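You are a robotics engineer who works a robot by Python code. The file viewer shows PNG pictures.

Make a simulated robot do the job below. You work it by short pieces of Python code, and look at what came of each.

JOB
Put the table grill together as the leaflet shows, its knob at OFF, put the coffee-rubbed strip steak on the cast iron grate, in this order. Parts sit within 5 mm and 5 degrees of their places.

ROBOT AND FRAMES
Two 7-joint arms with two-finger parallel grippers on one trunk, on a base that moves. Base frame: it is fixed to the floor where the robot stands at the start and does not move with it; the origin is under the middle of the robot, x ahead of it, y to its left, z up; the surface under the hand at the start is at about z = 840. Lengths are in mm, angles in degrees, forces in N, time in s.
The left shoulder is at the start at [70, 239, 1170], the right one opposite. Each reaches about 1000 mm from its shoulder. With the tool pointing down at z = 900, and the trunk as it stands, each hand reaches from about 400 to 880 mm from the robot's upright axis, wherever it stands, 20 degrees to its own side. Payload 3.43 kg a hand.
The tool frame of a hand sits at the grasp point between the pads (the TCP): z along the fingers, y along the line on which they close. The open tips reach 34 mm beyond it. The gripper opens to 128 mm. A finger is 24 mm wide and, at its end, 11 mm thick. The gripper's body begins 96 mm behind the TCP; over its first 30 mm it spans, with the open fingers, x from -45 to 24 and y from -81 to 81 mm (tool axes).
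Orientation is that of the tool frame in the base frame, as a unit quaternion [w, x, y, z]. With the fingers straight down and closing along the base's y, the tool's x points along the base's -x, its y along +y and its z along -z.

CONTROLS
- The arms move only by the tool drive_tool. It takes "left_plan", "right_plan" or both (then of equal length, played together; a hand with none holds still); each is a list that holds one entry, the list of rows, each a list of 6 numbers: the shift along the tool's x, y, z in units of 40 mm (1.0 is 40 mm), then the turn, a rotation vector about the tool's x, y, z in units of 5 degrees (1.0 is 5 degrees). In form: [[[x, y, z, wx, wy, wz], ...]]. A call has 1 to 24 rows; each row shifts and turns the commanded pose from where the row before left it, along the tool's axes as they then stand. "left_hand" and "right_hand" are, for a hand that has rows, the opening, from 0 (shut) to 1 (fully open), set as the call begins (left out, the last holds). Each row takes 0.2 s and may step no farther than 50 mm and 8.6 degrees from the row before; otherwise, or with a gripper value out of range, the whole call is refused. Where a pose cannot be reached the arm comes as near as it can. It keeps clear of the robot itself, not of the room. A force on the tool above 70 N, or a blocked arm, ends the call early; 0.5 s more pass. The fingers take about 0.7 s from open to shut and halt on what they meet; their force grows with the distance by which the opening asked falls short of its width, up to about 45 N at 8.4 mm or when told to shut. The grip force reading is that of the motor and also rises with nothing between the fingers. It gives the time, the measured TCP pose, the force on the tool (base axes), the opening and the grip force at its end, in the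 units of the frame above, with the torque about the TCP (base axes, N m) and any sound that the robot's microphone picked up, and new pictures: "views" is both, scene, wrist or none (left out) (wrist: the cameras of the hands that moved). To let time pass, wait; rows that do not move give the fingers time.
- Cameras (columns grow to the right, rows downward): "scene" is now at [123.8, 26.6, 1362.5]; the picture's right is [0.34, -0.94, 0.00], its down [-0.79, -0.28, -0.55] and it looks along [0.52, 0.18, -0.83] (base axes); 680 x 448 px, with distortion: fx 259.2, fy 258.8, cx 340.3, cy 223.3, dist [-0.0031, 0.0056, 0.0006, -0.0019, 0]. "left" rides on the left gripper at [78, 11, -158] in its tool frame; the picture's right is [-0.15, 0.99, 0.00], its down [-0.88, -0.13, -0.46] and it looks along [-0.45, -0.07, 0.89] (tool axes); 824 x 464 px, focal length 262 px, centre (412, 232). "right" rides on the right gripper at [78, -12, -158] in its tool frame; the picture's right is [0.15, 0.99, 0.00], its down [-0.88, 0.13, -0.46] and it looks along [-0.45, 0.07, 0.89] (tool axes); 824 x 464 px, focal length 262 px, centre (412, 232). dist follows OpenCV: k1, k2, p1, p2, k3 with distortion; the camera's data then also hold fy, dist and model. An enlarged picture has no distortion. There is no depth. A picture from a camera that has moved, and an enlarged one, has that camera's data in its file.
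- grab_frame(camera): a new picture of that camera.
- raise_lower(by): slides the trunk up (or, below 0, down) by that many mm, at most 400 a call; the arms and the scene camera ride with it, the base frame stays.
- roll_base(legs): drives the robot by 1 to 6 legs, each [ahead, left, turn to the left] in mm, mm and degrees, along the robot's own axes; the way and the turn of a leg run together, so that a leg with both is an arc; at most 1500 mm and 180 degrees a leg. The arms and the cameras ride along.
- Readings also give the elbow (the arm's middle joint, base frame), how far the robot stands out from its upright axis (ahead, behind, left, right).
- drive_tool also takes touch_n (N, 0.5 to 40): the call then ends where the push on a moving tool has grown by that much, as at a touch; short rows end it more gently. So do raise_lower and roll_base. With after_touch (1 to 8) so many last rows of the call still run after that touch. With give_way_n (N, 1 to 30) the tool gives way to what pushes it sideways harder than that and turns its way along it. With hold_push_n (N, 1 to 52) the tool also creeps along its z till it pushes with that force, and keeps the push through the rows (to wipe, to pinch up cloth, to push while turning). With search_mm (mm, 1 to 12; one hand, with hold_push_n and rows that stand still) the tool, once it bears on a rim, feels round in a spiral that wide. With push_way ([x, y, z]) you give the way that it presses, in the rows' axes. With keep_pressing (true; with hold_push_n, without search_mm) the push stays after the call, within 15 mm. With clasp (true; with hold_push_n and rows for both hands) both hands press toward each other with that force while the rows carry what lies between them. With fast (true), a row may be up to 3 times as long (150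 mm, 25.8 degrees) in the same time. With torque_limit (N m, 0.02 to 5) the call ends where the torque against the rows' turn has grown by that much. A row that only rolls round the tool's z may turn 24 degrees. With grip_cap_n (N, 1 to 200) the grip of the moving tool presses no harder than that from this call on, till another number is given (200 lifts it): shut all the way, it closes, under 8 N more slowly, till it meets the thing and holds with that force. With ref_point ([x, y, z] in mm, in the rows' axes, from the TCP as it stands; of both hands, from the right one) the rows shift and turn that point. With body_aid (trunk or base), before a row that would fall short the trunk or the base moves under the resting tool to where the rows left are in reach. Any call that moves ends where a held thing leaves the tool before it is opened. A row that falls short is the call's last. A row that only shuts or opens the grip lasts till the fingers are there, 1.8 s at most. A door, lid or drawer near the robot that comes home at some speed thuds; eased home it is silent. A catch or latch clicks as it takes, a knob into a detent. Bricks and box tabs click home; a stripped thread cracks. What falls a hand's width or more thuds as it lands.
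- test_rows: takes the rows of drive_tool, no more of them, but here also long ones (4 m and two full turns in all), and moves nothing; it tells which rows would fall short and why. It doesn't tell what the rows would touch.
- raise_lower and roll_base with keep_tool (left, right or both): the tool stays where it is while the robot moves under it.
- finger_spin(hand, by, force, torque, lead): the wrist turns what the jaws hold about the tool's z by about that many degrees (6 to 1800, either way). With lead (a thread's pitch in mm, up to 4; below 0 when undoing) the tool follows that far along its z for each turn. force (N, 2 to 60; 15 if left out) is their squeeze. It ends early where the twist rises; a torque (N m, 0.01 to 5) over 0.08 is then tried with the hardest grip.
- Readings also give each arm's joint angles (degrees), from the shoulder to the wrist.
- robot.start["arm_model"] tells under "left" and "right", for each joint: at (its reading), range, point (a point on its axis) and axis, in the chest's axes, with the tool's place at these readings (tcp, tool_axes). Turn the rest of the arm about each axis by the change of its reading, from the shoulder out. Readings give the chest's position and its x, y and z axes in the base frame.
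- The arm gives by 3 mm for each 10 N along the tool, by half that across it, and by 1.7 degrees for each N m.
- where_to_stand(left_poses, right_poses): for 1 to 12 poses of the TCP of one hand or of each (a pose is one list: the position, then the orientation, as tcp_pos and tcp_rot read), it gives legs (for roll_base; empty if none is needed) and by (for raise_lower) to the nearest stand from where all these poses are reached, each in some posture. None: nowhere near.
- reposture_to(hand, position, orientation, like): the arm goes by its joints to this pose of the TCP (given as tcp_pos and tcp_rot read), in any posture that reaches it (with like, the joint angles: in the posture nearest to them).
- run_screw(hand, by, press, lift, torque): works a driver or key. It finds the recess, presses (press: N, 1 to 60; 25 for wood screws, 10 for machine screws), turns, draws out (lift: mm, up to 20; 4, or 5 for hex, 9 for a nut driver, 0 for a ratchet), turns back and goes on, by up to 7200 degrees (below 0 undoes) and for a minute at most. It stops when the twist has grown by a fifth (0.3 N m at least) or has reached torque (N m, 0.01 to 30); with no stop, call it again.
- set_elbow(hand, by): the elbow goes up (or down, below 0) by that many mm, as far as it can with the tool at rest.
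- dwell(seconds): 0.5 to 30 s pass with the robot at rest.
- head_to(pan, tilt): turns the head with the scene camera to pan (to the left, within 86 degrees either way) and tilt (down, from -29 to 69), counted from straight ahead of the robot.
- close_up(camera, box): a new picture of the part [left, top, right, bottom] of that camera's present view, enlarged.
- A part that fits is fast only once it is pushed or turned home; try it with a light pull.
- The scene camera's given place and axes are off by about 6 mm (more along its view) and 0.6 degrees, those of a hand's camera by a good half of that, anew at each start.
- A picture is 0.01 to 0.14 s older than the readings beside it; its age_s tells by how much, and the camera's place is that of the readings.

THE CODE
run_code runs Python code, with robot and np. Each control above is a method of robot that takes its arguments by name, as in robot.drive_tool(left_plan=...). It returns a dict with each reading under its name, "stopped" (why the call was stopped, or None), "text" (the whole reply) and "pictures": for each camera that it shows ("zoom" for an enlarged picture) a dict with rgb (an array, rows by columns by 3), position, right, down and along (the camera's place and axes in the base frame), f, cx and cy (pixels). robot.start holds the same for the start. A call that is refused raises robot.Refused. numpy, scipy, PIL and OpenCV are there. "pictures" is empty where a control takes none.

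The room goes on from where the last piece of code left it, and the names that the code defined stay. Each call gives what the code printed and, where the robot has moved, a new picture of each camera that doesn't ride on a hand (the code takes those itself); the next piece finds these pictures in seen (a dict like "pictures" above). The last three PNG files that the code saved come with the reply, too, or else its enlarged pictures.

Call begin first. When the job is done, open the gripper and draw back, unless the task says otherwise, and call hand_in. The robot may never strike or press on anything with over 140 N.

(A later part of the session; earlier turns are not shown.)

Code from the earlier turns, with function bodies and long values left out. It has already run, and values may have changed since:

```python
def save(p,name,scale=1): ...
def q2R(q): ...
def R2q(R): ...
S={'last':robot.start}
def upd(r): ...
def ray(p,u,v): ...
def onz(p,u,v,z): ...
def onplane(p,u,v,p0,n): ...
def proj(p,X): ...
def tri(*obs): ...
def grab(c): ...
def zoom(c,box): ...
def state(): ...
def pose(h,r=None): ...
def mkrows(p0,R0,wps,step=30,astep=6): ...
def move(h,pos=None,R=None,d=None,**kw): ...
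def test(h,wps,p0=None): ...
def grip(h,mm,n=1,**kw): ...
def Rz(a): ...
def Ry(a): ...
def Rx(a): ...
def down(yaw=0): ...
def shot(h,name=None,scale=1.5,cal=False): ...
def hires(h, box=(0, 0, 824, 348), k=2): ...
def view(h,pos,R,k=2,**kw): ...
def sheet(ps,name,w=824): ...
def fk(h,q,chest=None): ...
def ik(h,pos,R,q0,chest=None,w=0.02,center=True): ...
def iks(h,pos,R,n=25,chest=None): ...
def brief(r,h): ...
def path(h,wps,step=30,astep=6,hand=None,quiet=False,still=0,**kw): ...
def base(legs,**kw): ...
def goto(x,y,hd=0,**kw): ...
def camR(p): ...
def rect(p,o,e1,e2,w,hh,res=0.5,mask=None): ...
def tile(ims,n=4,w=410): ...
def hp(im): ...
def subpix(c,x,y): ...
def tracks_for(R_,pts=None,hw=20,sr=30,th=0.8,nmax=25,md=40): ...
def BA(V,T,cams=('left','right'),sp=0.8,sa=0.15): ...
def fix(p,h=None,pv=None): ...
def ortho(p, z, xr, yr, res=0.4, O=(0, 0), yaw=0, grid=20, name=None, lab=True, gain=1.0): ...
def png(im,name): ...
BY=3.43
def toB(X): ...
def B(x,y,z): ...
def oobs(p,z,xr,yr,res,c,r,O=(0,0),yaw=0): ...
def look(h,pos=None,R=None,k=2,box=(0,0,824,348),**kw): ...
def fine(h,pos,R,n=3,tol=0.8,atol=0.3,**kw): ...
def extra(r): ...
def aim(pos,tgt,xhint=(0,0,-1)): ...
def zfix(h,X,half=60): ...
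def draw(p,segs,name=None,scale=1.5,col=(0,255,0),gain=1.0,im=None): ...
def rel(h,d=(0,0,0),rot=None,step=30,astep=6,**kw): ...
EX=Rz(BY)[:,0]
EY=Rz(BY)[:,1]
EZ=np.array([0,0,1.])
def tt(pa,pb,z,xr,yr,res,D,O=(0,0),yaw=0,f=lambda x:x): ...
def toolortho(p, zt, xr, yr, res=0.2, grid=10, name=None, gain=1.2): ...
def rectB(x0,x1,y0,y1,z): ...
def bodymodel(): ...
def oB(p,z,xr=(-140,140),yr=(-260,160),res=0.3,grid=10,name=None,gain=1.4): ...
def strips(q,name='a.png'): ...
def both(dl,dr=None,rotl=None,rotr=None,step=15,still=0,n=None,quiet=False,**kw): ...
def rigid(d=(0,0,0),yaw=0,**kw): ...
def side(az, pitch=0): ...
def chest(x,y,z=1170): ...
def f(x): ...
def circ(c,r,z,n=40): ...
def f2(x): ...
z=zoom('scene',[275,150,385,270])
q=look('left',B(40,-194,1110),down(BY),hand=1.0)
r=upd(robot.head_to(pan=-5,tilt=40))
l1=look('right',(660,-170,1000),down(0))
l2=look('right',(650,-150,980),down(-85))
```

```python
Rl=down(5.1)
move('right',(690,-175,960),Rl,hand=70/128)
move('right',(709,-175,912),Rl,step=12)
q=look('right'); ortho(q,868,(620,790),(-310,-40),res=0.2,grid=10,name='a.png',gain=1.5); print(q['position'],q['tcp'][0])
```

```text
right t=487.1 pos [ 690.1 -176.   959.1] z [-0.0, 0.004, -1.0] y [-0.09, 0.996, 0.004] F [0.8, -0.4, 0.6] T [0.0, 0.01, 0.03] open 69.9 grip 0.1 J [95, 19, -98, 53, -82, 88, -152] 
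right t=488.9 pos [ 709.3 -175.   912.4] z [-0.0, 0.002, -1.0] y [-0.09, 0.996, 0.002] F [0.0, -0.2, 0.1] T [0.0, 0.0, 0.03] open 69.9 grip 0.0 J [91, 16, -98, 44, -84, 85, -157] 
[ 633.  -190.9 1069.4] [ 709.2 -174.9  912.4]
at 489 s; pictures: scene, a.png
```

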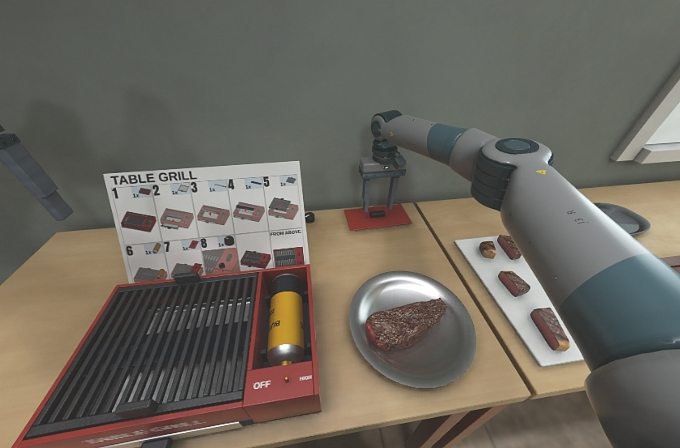

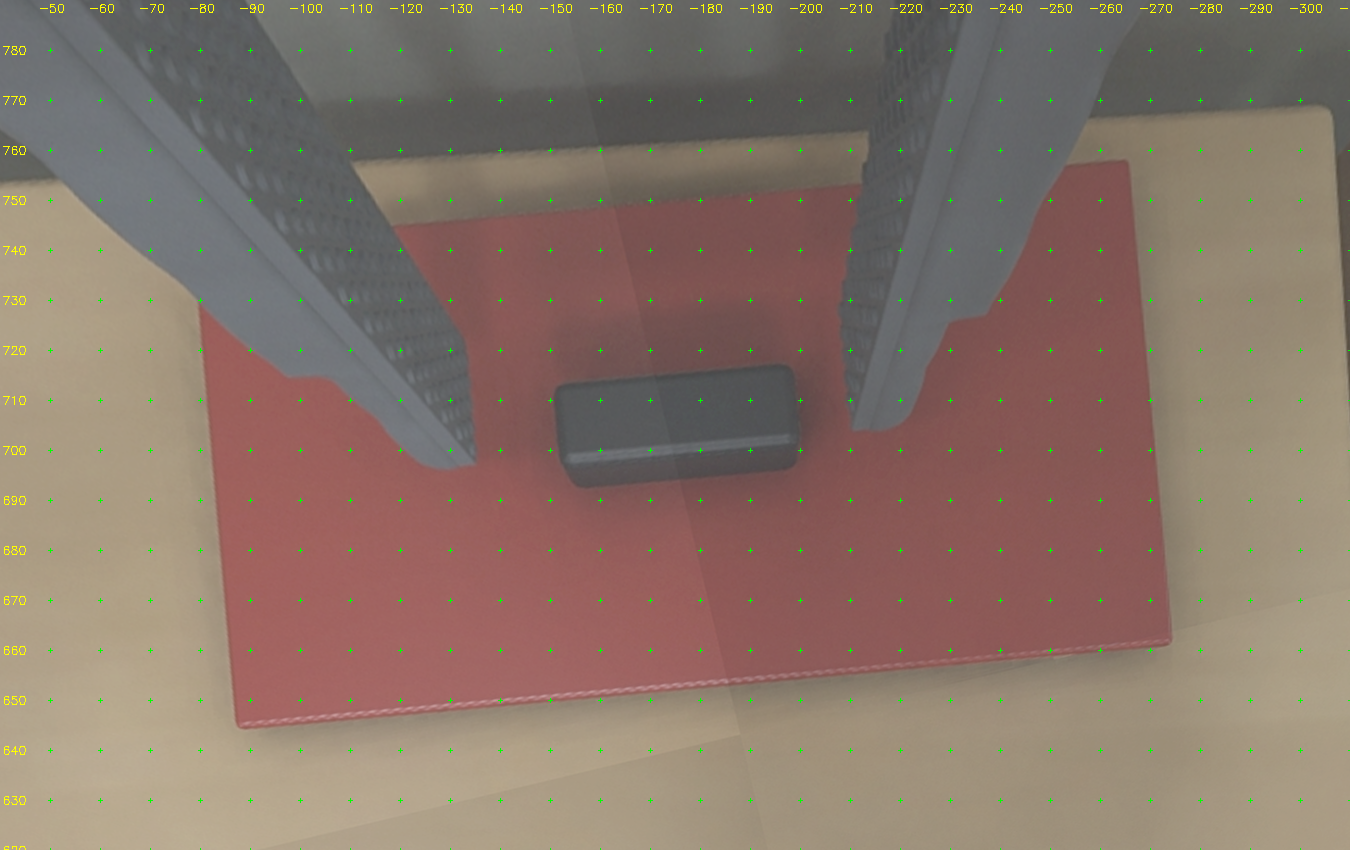

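```python
rel('right',(-1,-1.8,-26.5),step=4,touch_n=4)
grip('right',0,n=2); state(); LG0=pose('right')
rel('right',(-5,0,25),step=5,still=3)
q=look('right'); toolortho(q,LG0[0][2]-848,(-70,70),(-120,120),res=0.25,name='a.png',gain=1.5);
move('right',(600,-175,1060),Rl,step=20)
```

```text
right t=491.3 pos [ 706.9 -177.1  885.7] z [-0.0, 0.002, -1.0] y [-0.09, 0.996, 0.002] F [0.7, 0.3, 1.0] T [0.02, -0.01, 0.0] open 69.9 grip 0.0 J [89, 16, -99, 44, -84, 83, -157] 
right t=492.2 pos [ 707.1 -176.9  885.5] z [0.0, 0.0, -1.0] y [-0.09, 0.996, 0.0] F [-0.9, -0.4, -0.8] T [0.04, -0.02, -0.02] open 49.3 grip 45.0 J [89, 16, -99, 43, -84, 83, -158] 
right t=494.6 pos [ 703.8 -175.9  911.3] z [-0.002, -0.0, -1.0] y [-0.09, 0.996, 0.0] F [0.4, 0.7, -1.1] T [0.04, -0.02, 0.01] open 49.3 grip 44.6 J [91, 16, -98, 46, -84, 85, -156] 
right t=497.6 pos [ 597.3 -172.7 1058.7] z [0.0, -0.002, -1.0] y [-0.088, 0.996, -0.002] F [0.7, 0.3, -1.9] T [0.04, -0.03, -0.01] open 49.3 grip 45.1 J [105, 30, -97, 79, -78, 93, -136]
at 498 s; pictures: scene, a.png
```

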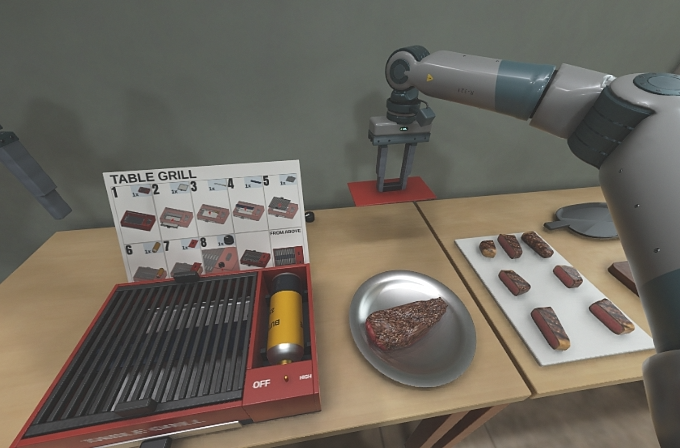

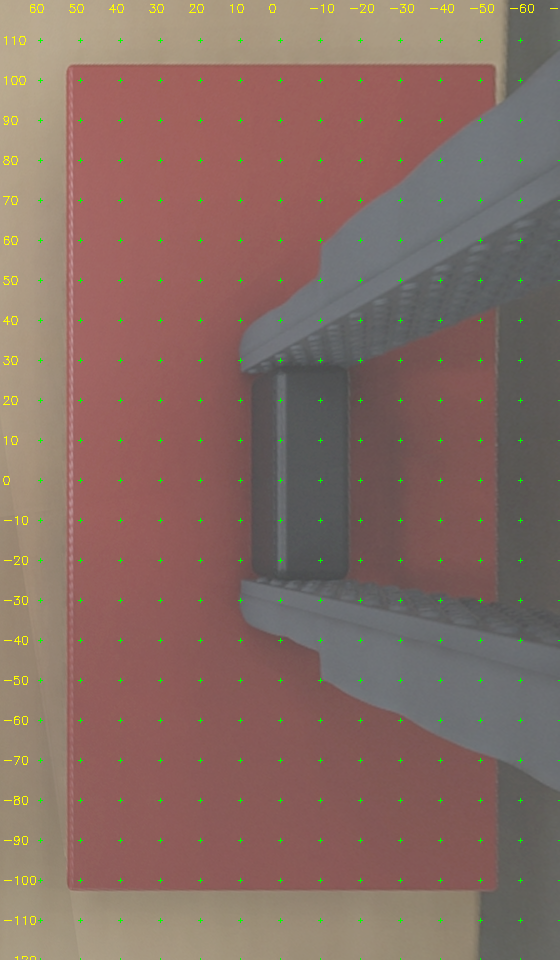

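```python
goto(-280,180)
p,R=pose('right'); print(p)
Ru=Rx(30)@down(-60)
for pos,R_ in [((280,-20,1420),Rx(25)@down(-60)),((280,-20,1450),Rx(25)@down(-80)),((280,0,1400),Ry(20)@down(-60)),((280,0,1400),Rx(40)@down(-80)),((300,-100,1400),Rx(50)@down(-80))]:
    print(pos); test('right',[((350,-20,1200),down(-60)),(pos,R_)])
```

```text
base [-275.9, 173.7, -0.2] chest [-271.7, 174.0, 1171.3] None []
[ 419.8  -20.1 1060.7]
(280, -20, 1420)
every row is in reach
(280, -20, 1450)
every row is in reach
(280, 0, 1400)
right hand would fall short: row 2 (row 2: joint 3, 6 at its end (1 is at the shoulder); short by 28.0 mm and 3.0 degrees; the last pose is in reach with the trunk moved by 50.0 mm; with body_aid the robot looks for a place from which the rows are in reach)
(280, 0, 1400)
every row is in reach
(300, -100, 1400)
every row is in reach
at 500 s; pictures: scene
```

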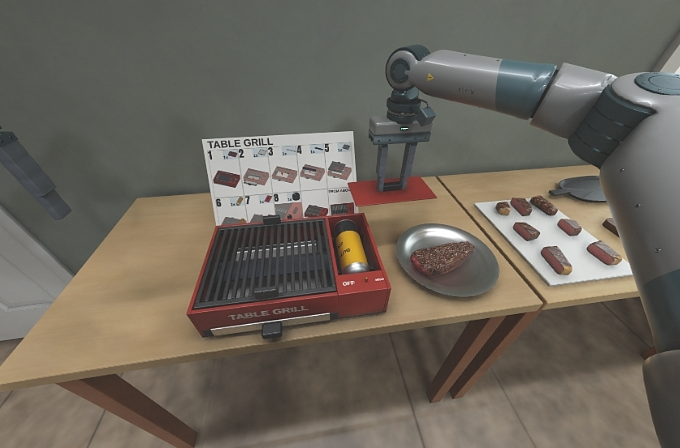

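```python
path('right',[((350,-20,1200),down(-60)),((280,-60,1420),Rx(35)@down(-75))],step=20,astep=4)
r=upd(robot.head_to(pan=-30,tilt=0)); sc=r['pictures']['scene']
P_,R_=pose('right'); u,v=proj(sc,P_+R_[:,2]*40)
z=zoom('scene',[u-70,v-50,u+70,v+50]); z['tcp']=(P_,R_); zl=z; draw(z,[],'a.png',scale=2,gain=1.5);
```

```text
right t=507.2 pos [ 282.5  -62.8 1419.1] z [-0.003, 0.576, -0.817] y [0.965, 0.215, 0.148] F [-0.1, -0.2, -1.3] T [-0.02, 0.02, 0.0] open 49.3 grip 45.8 J [130, 41, -86, 69, -40, 104, -56]
at 509 s; pictures: scene, a.png
```

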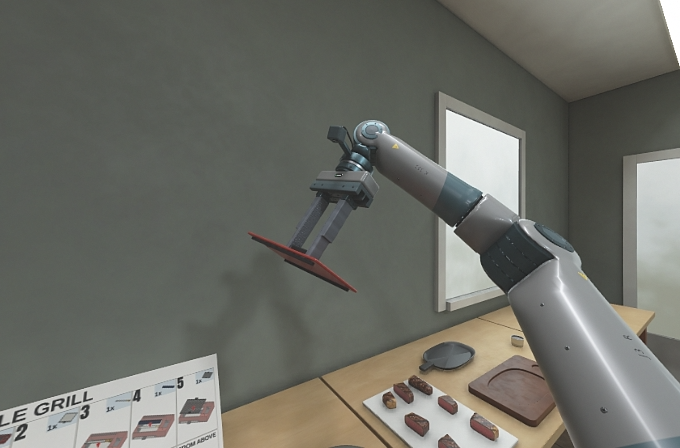

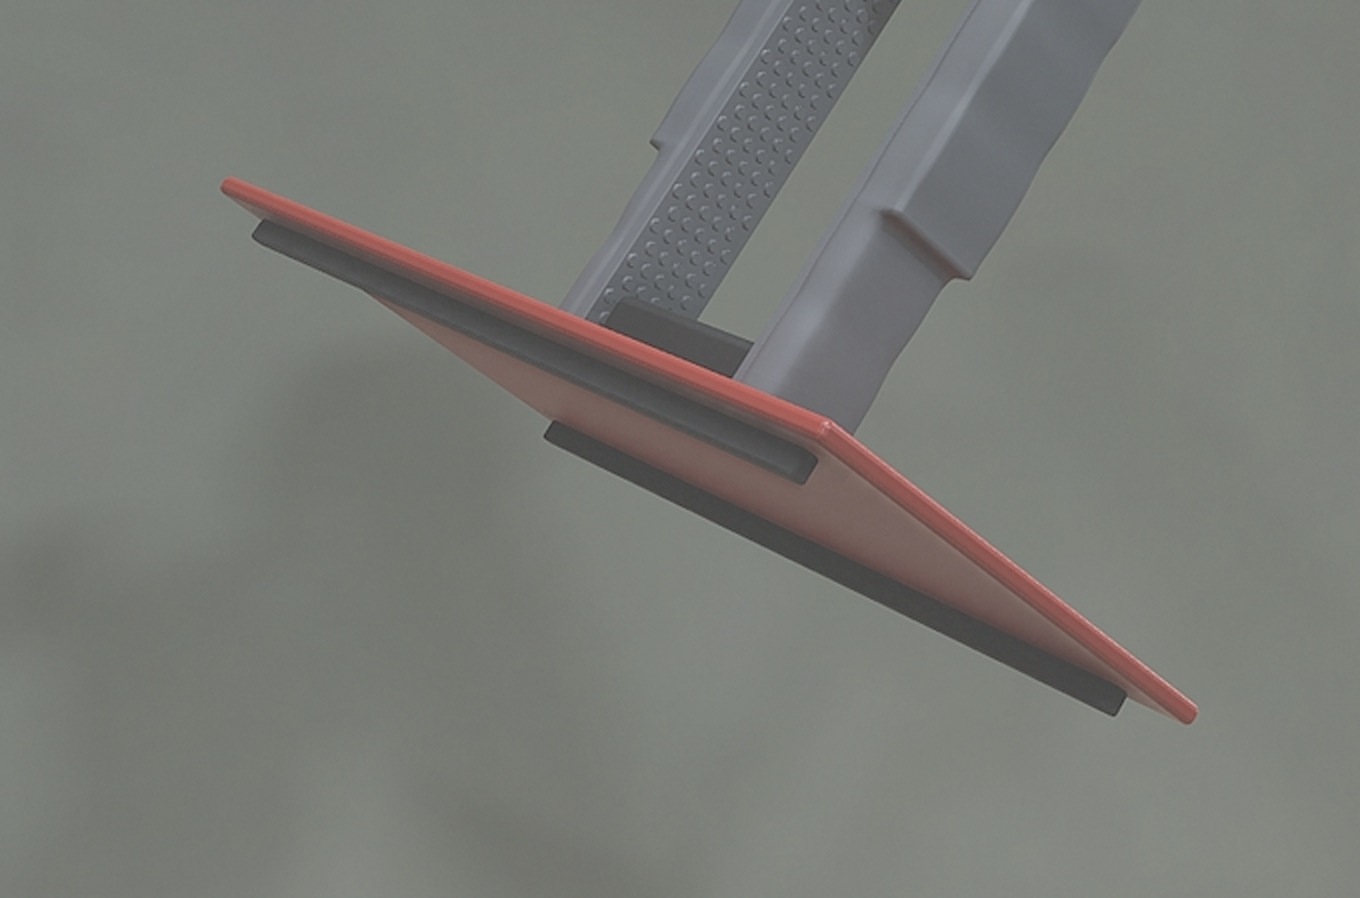

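```python
P_,R_=zl['tcp']
def tl(u,v,x): return R_.T@(onplane(zl,u/2,v/2,P_+R_[:,0]*x,R_[:,0])-P_)
print('lid near corners',tl(224,184,53),tl(824,428,53),'far',tl(1196,712,-54))
for x in (43,45): print('near rail',tl(252,237,x),tl(800,484,x))
for x in (-39,-41): print('far rail',tl(544,437,x),tl(1112,716,x))
```

```text
lid near corners [ 53.  118.4  37.6] [ 53.  -93.8  35.9] far [-54.  -94.9  35.7]
near rail [ 43.  113.4  43.9] [ 43.  -84.1  43.3]
near rail [ 45.  109.4  44.2] [ 45.  -86.5  43.6]
far rail [-39.   99.2  45.2] [-39.  -91.1  44.5]
far rail [-41.  102.1  44.9] [-41.  -89.4  44.3]
at 509 s; pictures: none, as the robot has not moved
```

```python
path('right',[((340,0,1200),down(-70)),(B(22,-194,1090),down(BY-90))],step=20,astep=4)
r=upd(robot.head_to(pan=-8,tilt=45))
q=look('right',B(22,-194,1012),down(BY-90),step=15); oB(q,941,(-140,150),(-290,-100),0.22,name='a.png'); print(toB(q['tcp'][0]),toB(q['position']))
z=zoom('scene',[290,170,410,290]); save(z,'b.png',2)
```

```text
right t=513.8 pos [ 324.    89.4 1091. ] z [0.004, -0.004, -1.0] y [0.999, 0.054, 0.004] F [1.0, 0.5, -0.2] T [0.01, 0.02, 0.0] open 49.3 grip 44.4 J [116, 23, -104, 95, -67, 85, -26] 
right t=517.1 pos [ 327.    93.7 1010.8] z [0.003, 0.003, -1.0] y [0.998, 0.061, 0.003] F [0.5, 0.0, -2.0] T [0.01, 0.0, -0.01] open 49.3 grip 45.9 J [110, 24, -107, 98, -73, 79, -24] 
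[  23.6 -192.6 1011. ] [  13.  -115.9 1167.9]
at 518 s; pictures: scene, a.png, b.png
```

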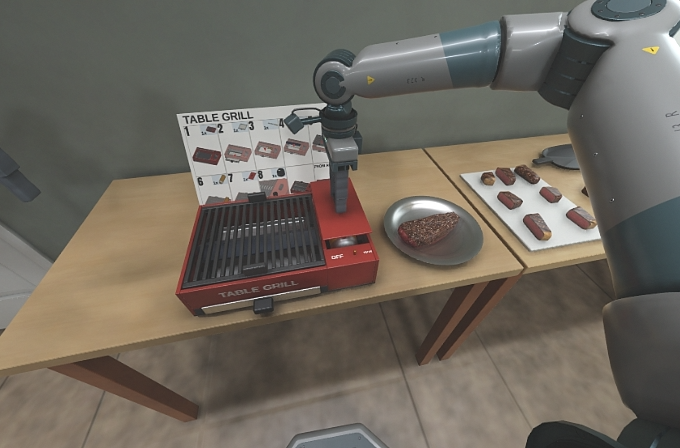

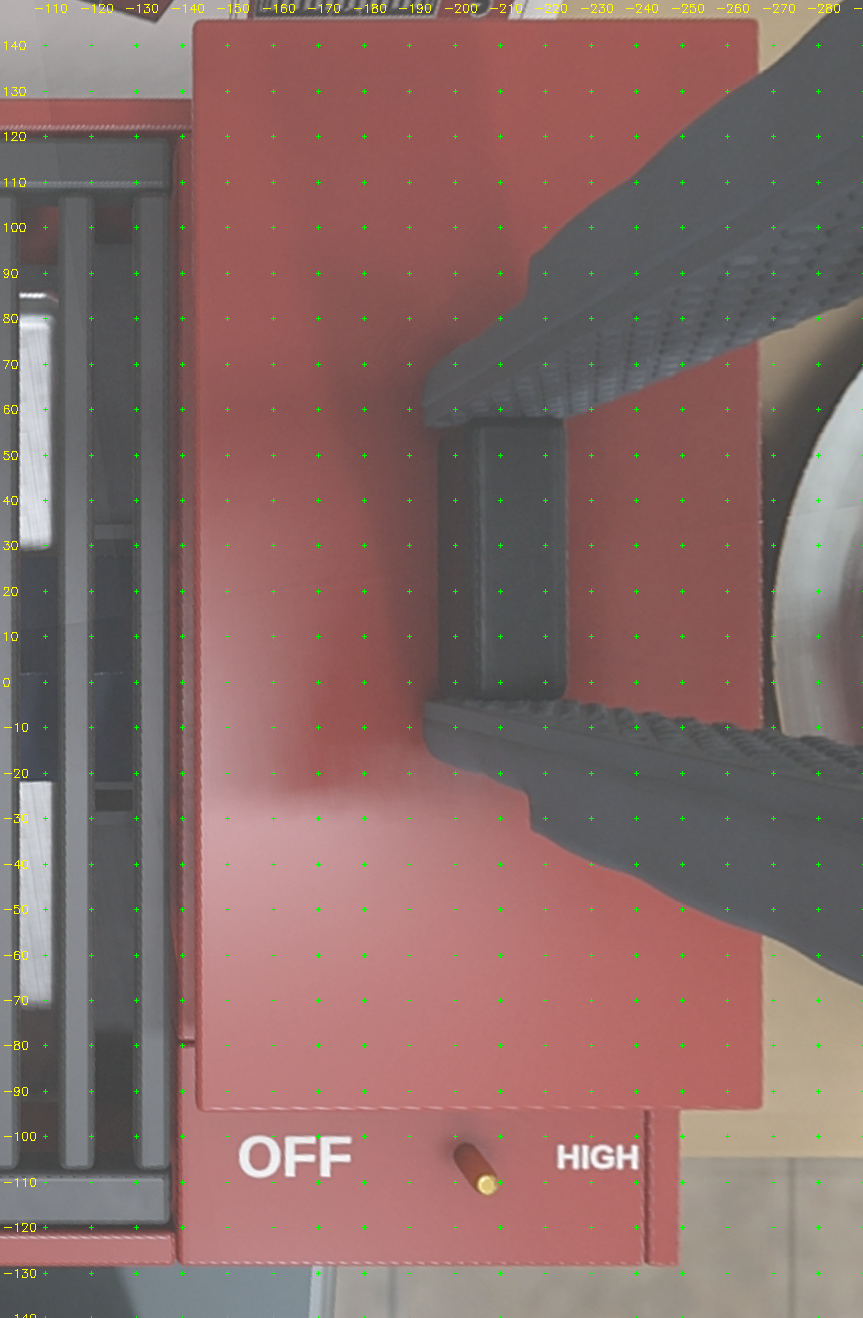

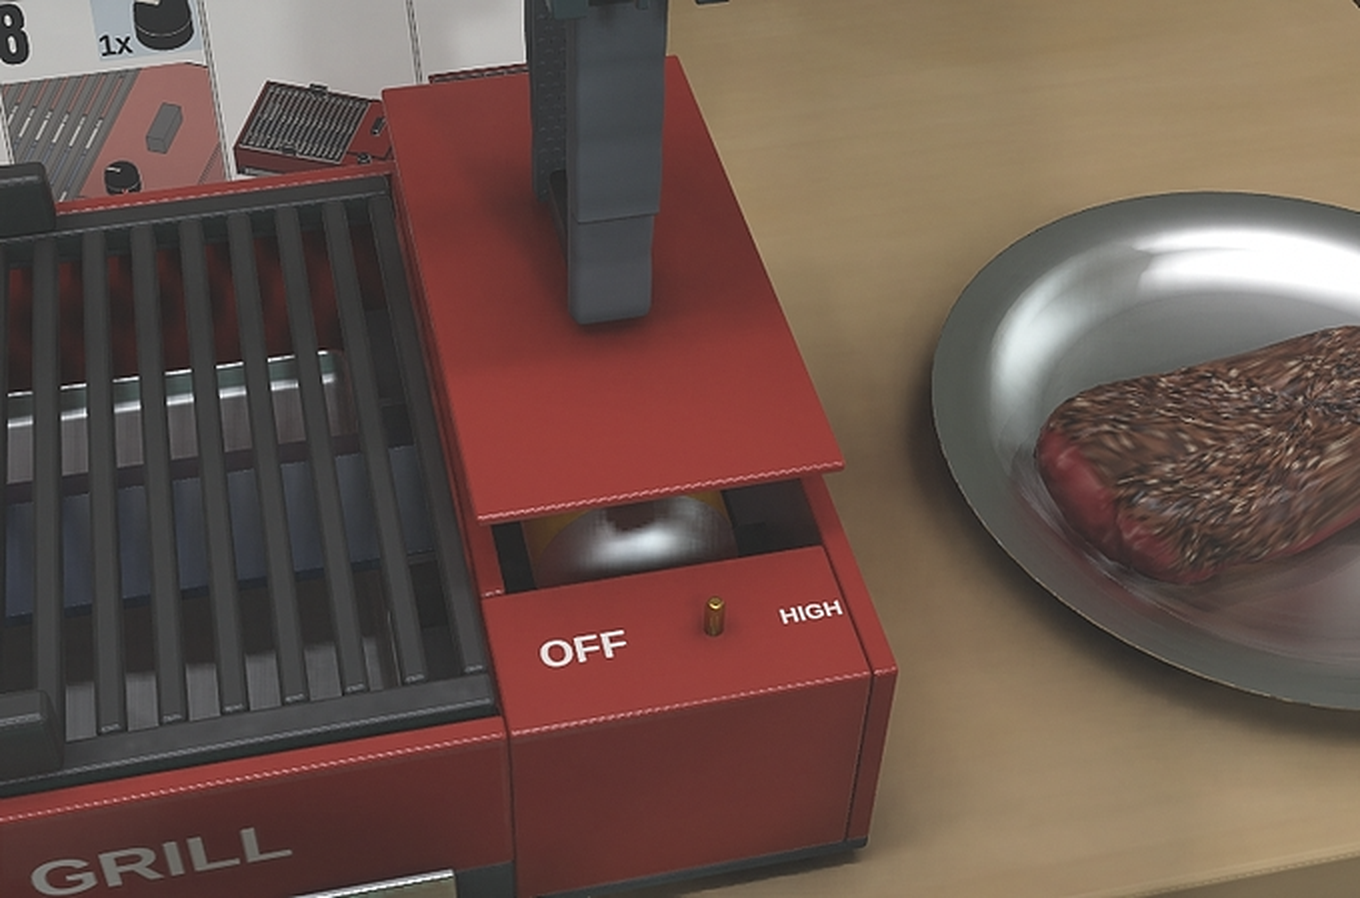

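```python
rel('right',-EX*1.2-EY*2.0-EZ*15,rot=Rz(-0.2),step=5)
r=rel('right',-EZ*20,step=1.2,touch_n=3)
q=look('right'); oB(q,943,(-140,150),(-290,-100),0.22,name='a.png'); print(toB(q['tcp'][0]),toB(q['position']))
z=zoom('scene',[290,170,410,290]); save(z,'b.png',2)
```

```text
right t=518.9 pos [327.3  89.8 995.6] z [-0.004, 0.004, -1.0] y [0.998, 0.064, -0.004] F [-0.3, 0.3, -2.1] T [-0.02, -0.01, 0.01] open 49.3 grip 44.7 J [109, 24, -108, 98, -74, 78, -24] 
right t=522.4 pos [325.9  90.1 980.9] z [-0.0, 0.003, -1.0] y [0.998, 0.062, 0.0] F [0.3, 0.0, 0.9] T [-0.06, -0.17, -0.01] open 49.3 grip 44.8 J [108, 24, -108, 99, -75, 77, -23] STOP: stopped in row 15 (right hand): the force on the tool changed by as much as was asked; the commanded pose now lies on the row's line, as far along as the tool got
[  21.7 -195.6  981. ] [  11.2 -115.1 1138.4]
at 523 s; pictures: scene, a.png, b.png
```

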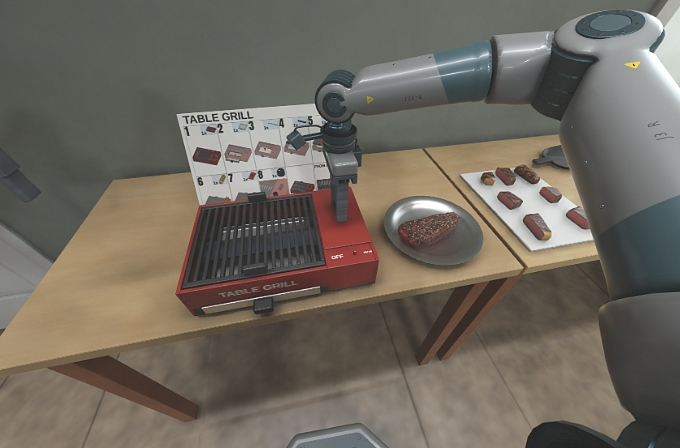

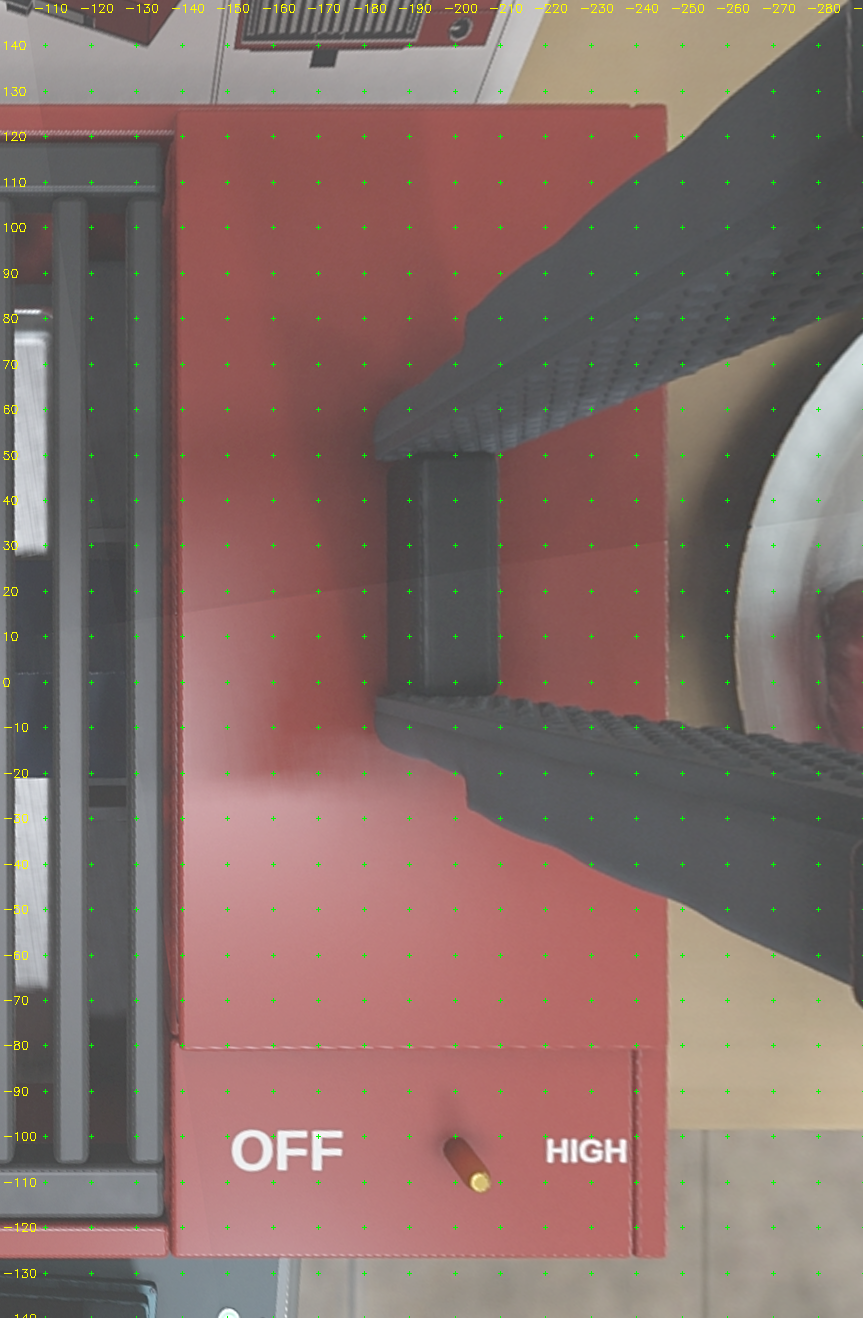

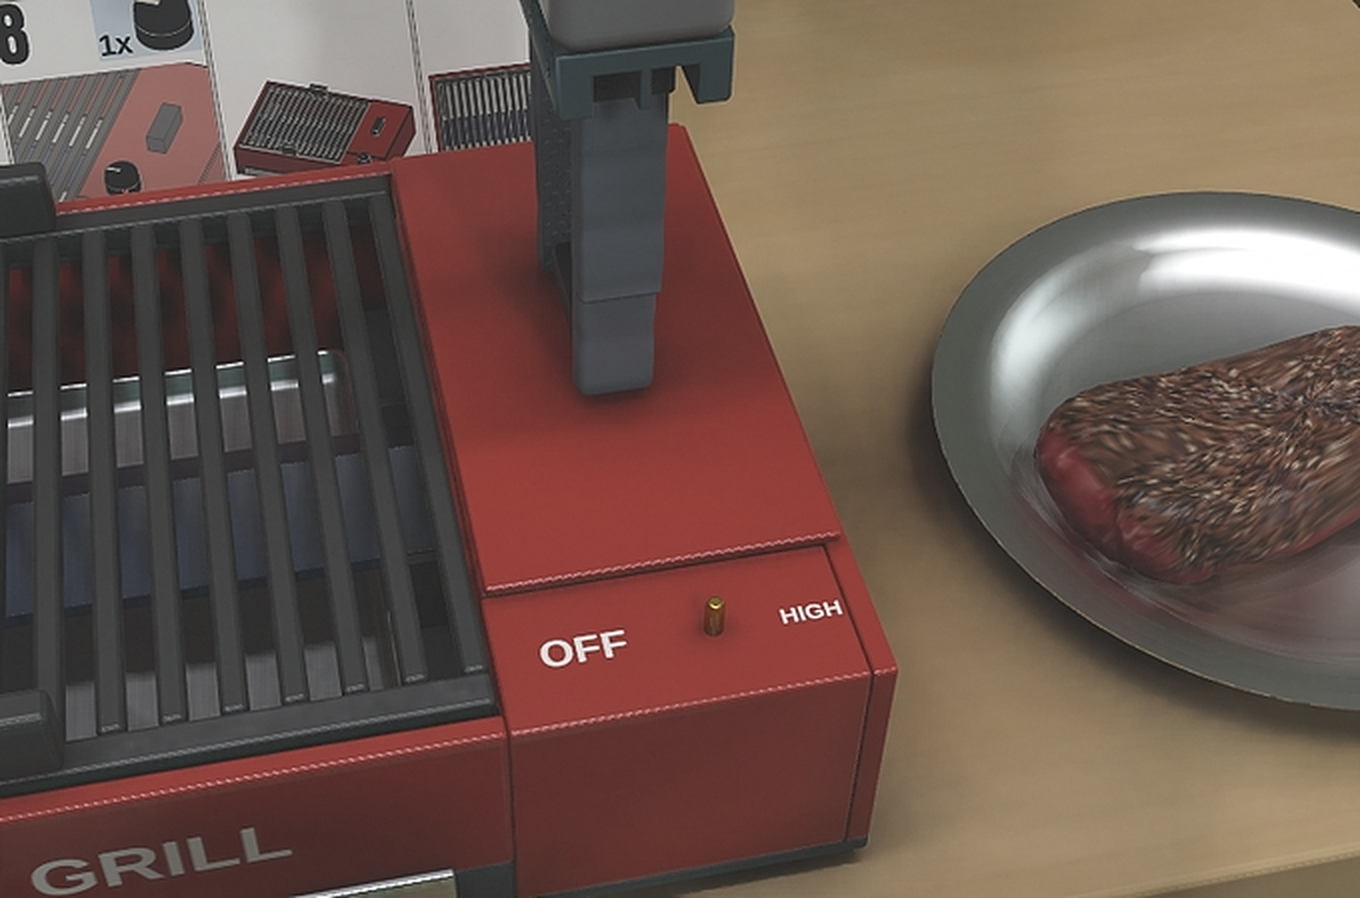

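```python
grip('right',66)
rel('right',EZ*60,step=15)
move('right',B(-60,-200,1030),down(BY),hand=1.0)
state(); sh=zfix('right',B(-104,-202.6,948),half=69); draw(sh,[],'a.png',gain=1.2)
move('right',(330,-100,1100),down(0))
goto(-40,40)
r=upd(robot.head_to(pan=-5,tilt=40))
test('right',[((620,-100,1050),down(20)),((690,-60,960),down(35)),((712,42,920),down(35)),((712,42,880),down(35))])
```

```text
right t=523.5 pos [324.7  91.6 981.2] z [-0.001, 0.001, -1.0] y [0.998, 0.062, -0.001] F [0.1, 0.3, 0.6] T [0.0, -0.04, 0.02] open 66.1 grip 0.0 J [108, 24, -108, 99, -75, 77, -23] 
right t=524.8 pos [ 323.8   90.6 1041.8] z [-0.001, 0.001, -1.0] y [0.998, 0.062, -0.001] F [0.9, -0.1, 0.0] T [0.0, -0.01, 0.03] open 66.1 grip 0.0 J [112, 24, -105, 97, -71, 82, -24] 
right t=528.4 pos [ 246.3   80.6 1030.5] z [0.0, -0.002, -1.0] y [-0.058, 0.998, -0.002] F [-0.3, 0.1, -0.3] T [0.02, -0.02, -0.01] open 128.1 grip 0.2 J [107, 29, -96, 114, -76, 86, -101] 
right t=531.1 pos [ 326.8  -97.4 1099.1] z [-0.002, 0.008, -1.0] y [0.002, 1.0, 0.008] F [0.7, 0.3, -0.7] T [0.0, -0.02, -0.01] open 128.1 grip 0.0 J [111, 45, -96, 98, -74, 96, -127] 
base [-44.6, 36.3, -0.5] chest [-38.4, 37.8, 1174.1] None []
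every row is in reach
at 535 s; pictures: scene, a.png
```

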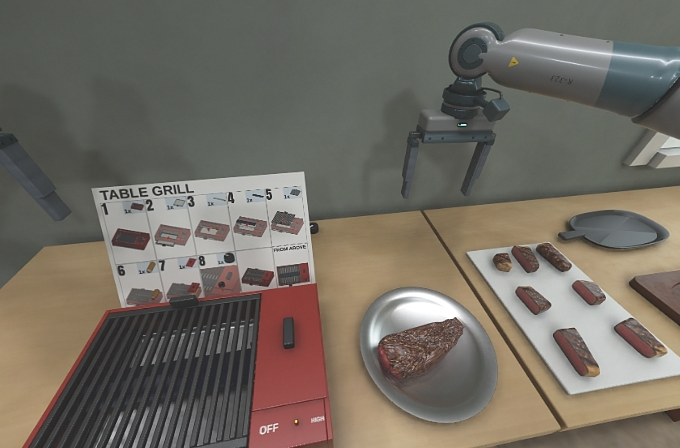

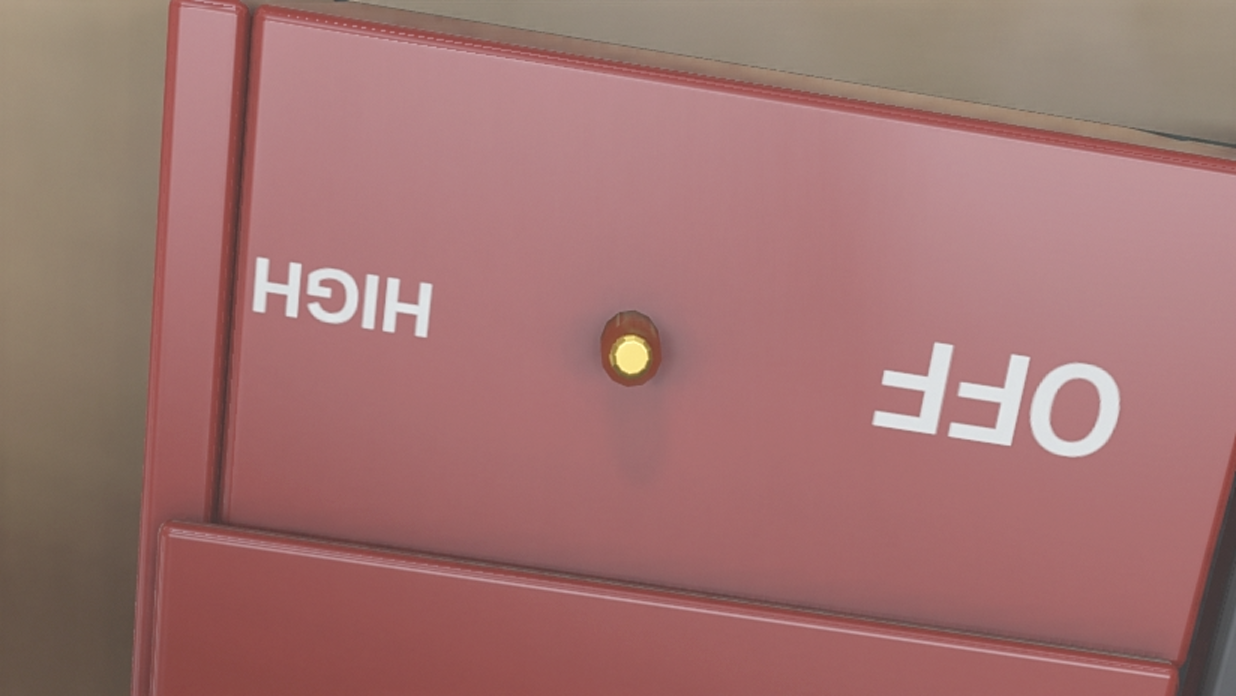

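```python
path('right',[((620,-100,1050),down(20)),((690,-70,960),down(35))],step=20,hand=60/128)
k1=look('right'); save(k1,'a.png')
move('right',(705,-10,925),down(35),step=12,touch_n=4)
k2=look('right'); save(k2,'b.png')
a=ortho(k1,863,(680,745),(10,80),res=0.1,grid=5,gain=1.6); b=ortho(k2,863,(680,745),(10,80),res=0.1,grid=5,gain=1.6); png(np.hstack([a,b]),'c.png'); print(k1['position'],k2['position'])
```

```text
right t=538.0 pos [687.8 -69.1 959.6] z [-0.003, 0.001, -1.0] y [-0.569, 0.823, 0.003] F [-0.2, 0.3, 0.4] T [-0.02, -0.01, -0.03] open 60.0 grip 0.0 J [96, 18, -97, 68, -83, 87, -165] 
right t=541.8 pos [705.4 -10.4 926.9] z [0.0, 0.0, -1.0] y [-0.578, 0.816, 0.0] F [-0.4, -0.8, 0.3] T [0.0, 0.0, 0.0] open 60.0 grip 0.1 J [92, 9, -97, 58, -84, 85, -167] 
[ 630.6 -121.2 1116.1] [ 648.5  -61.2 1082.4]
at 542 s; pictures: scene, a.png, b.png, c.png
```

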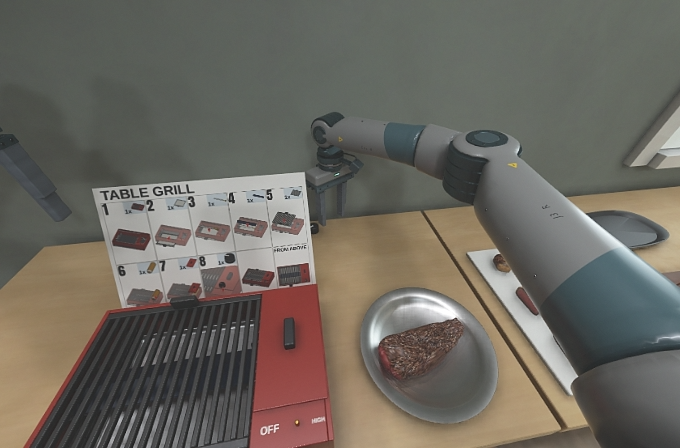

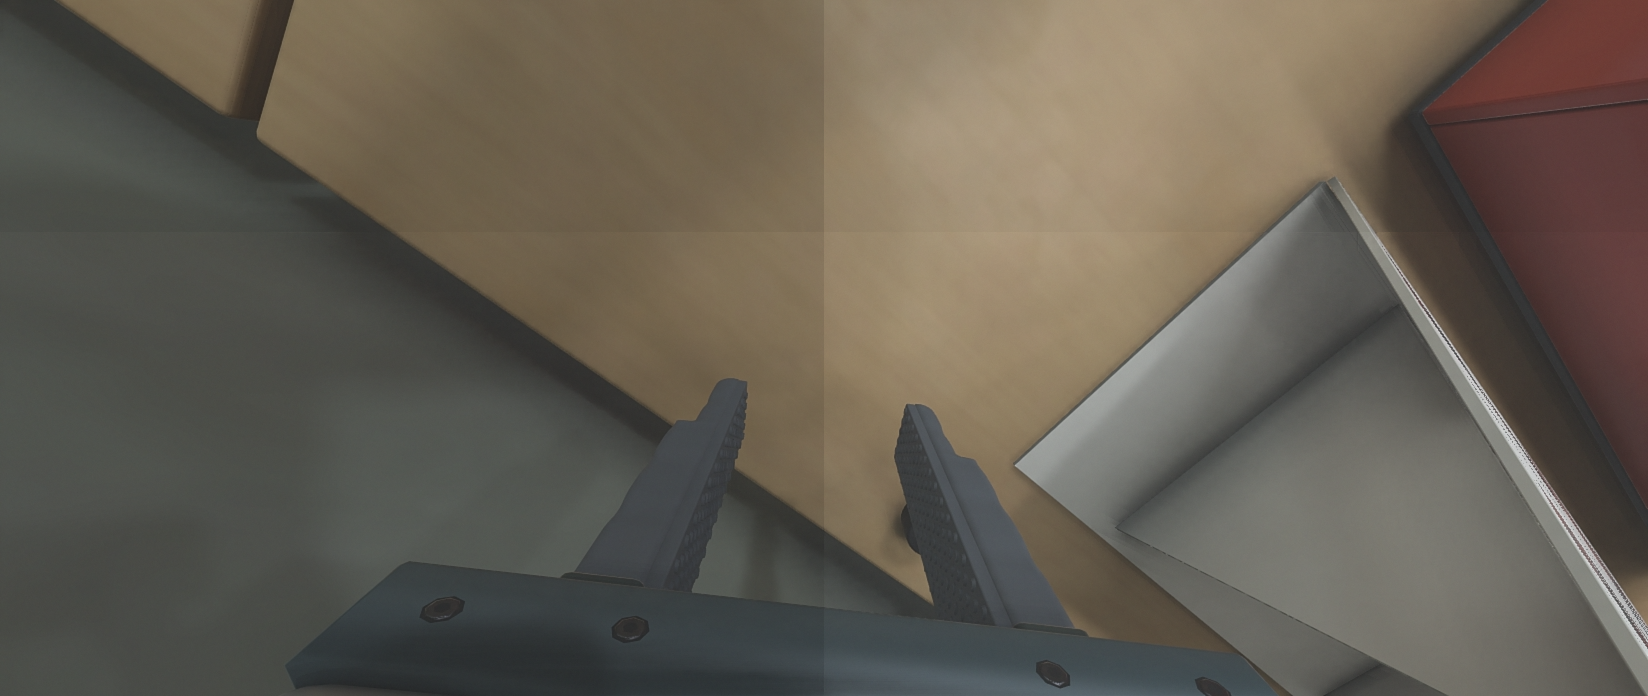

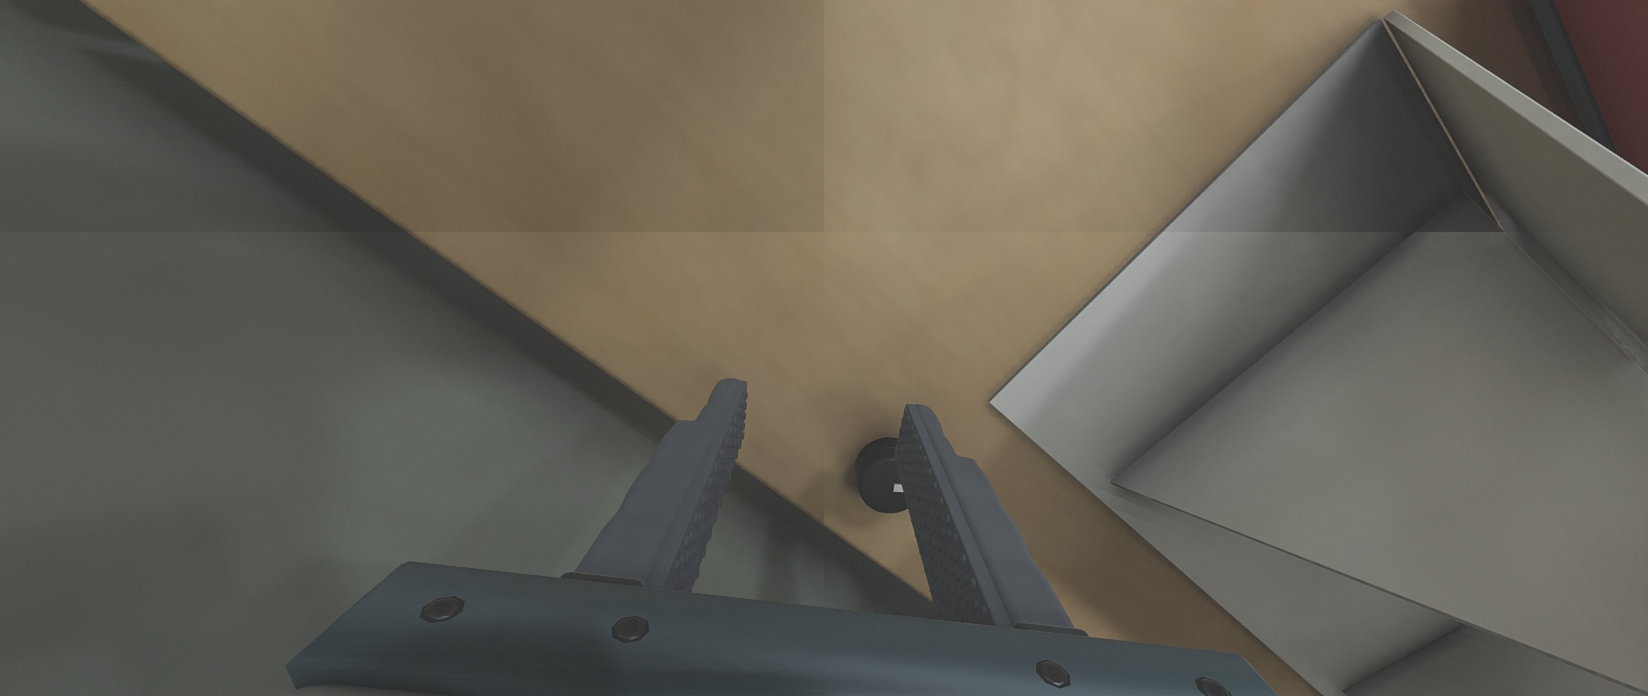

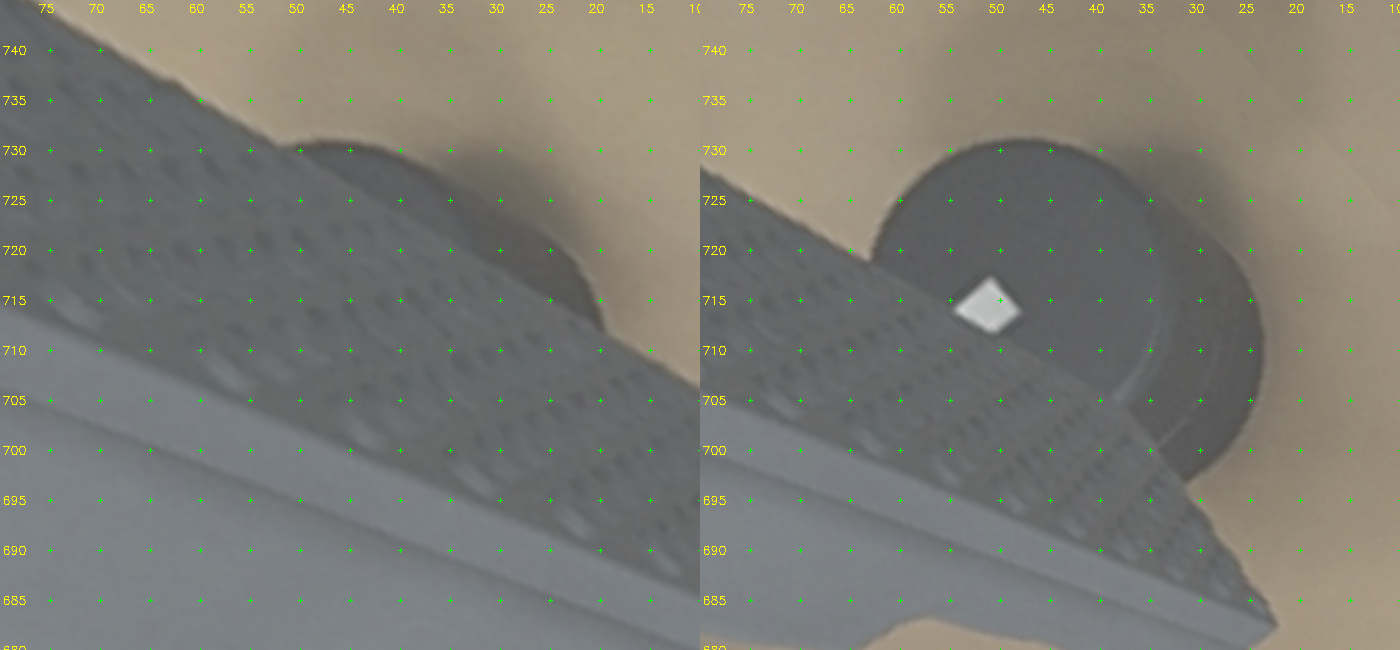

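```python
move('right',(715,46,922),down(35),step=10,touch_n=4)
rel('right',(0,0,-16),step=4,touch_n=4)
state(); k3=zfix('right',(715,46,860),half=69); k3['tcp']=pose('right')
toolortho(k3,k3['tcp'][0][2]-863,(-35,35),(-45,45),res=0.08,grid=5,name='a.png',gain=1.7); print(k3['tcp'][0],k3['position'])
```

```text
right t=545.1 pos [715.6  47.7 920.7] z [0.0, 0.0, -1.0] y [-0.578, 0.816, 0.0] F [0.0, 0.0, 0.6] T [0.01, 0.01, -0.02] open 60.0 grip 0.0 J [91, 0, -97, 46, -84, 86, -170] 
right t=546.4 pos [715.3  47.  903.2] z [0.0, 0.0, -1.0] y [-0.578, 0.816, 0.0] F [0.6, 0.2, -0.1] T [0.01, 0.01, 0.0] open 60.0 grip 0.0 J [90, 0, -97, 46, -85, 85, -170] 
[715.3  46.9 903. ] [ 659.8   -5.5 1060.1]
at 547 s; pictures: scene, a.png
```

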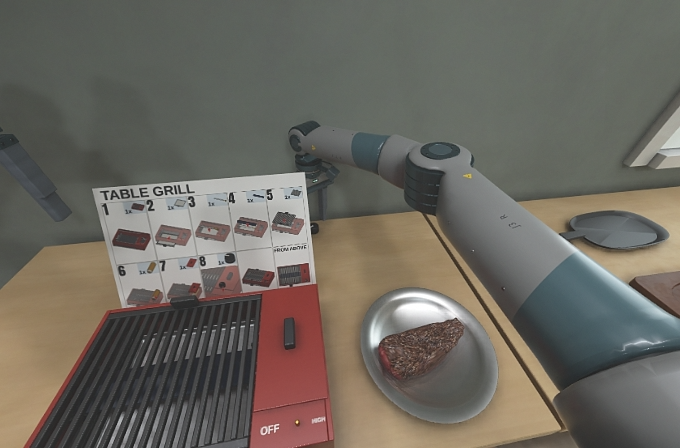

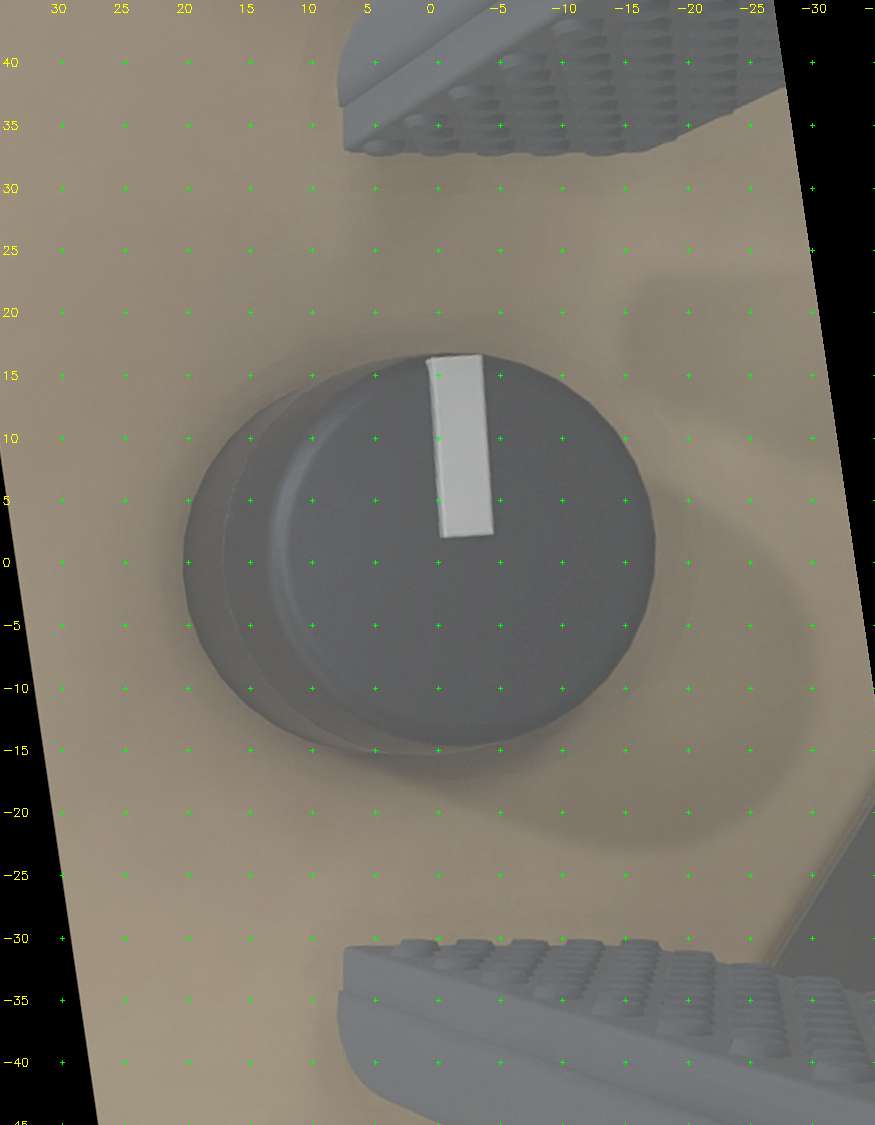

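```python
p,_=pose('right'); rel('right',(0,0,879-p[2]),step=4,touch_n=4,hand=46/128)
grip('right',0,n=2); state(); KG0=pose('right')
rel('right',(0,0,20),step=5)
rel('right',(-20,-150,20),step=15)
state(); k4=zfix('right',pose('right')[0]-[0,0,20],half=69); k4['tcp']=pose('right')
toolortho(k4,KG0[0][2]-863,(-35,35),(-45,45),res=0.08,grid=5,name='a.png',gain=1.7);
move('right',(560,-150,1100),down(10),step=20)
```

```text
right t=548.6 pos [716.1  45.4 879.6] z [0.0, 0.0, -1.0] y [-0.578, 0.816, 0.0] F [0.0, -0.7, 0.0] T [-0.01, 0.02, 0.01] open 46.1 grip 0.1 J [88, 0, -98, 45, -86, 83, -170] 
right t=550.2 pos [716.2  45.5 879.7] z [-0.004, -0.001, -1.0] y [-0.576, 0.817, 0.001] F [-0.2, -0.2, 0.1] T [-0.03, 0.0, -0.01] open 32.8 grip 44.7 J [88, 0, -98, 45, -86, 83, -170] 
right t=552.0 pos [715.   46.8 900.7] z [-0.004, -0.001, -1.0] y [-0.576, 0.817, 0.001] F [0.2, 0.4, -0.1] T [-0.02, 0.0, 0.01] open 32.8 grip 44.6 J [90, 0, -97, 46, -85, 85, -170] 
right t=554.9 pos [ 695.2 -103.8  919.4] z [-0.004, -0.001, -1.0] y [-0.576, 0.817, 0.001] F [0.7, -0.2, 0.0] T [0.02, -0.02, 0.0] open 32.8 grip 44.8 J [92, 20, -98, 67, -85, 84, -169] 
right t=558.4 pos [ 557.8 -149.3 1102.4] z [0.004, -0.002, -1.0] y [-0.173, 0.985, -0.002] F [-0.6, 0.2, 1.0] T [-0.02, 0.03, 0.0] open 32.8 grip 45.4 J [110, 36, -93, 98, -73, 96, -128]
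at 558 s; pictures: scene, a.png
```

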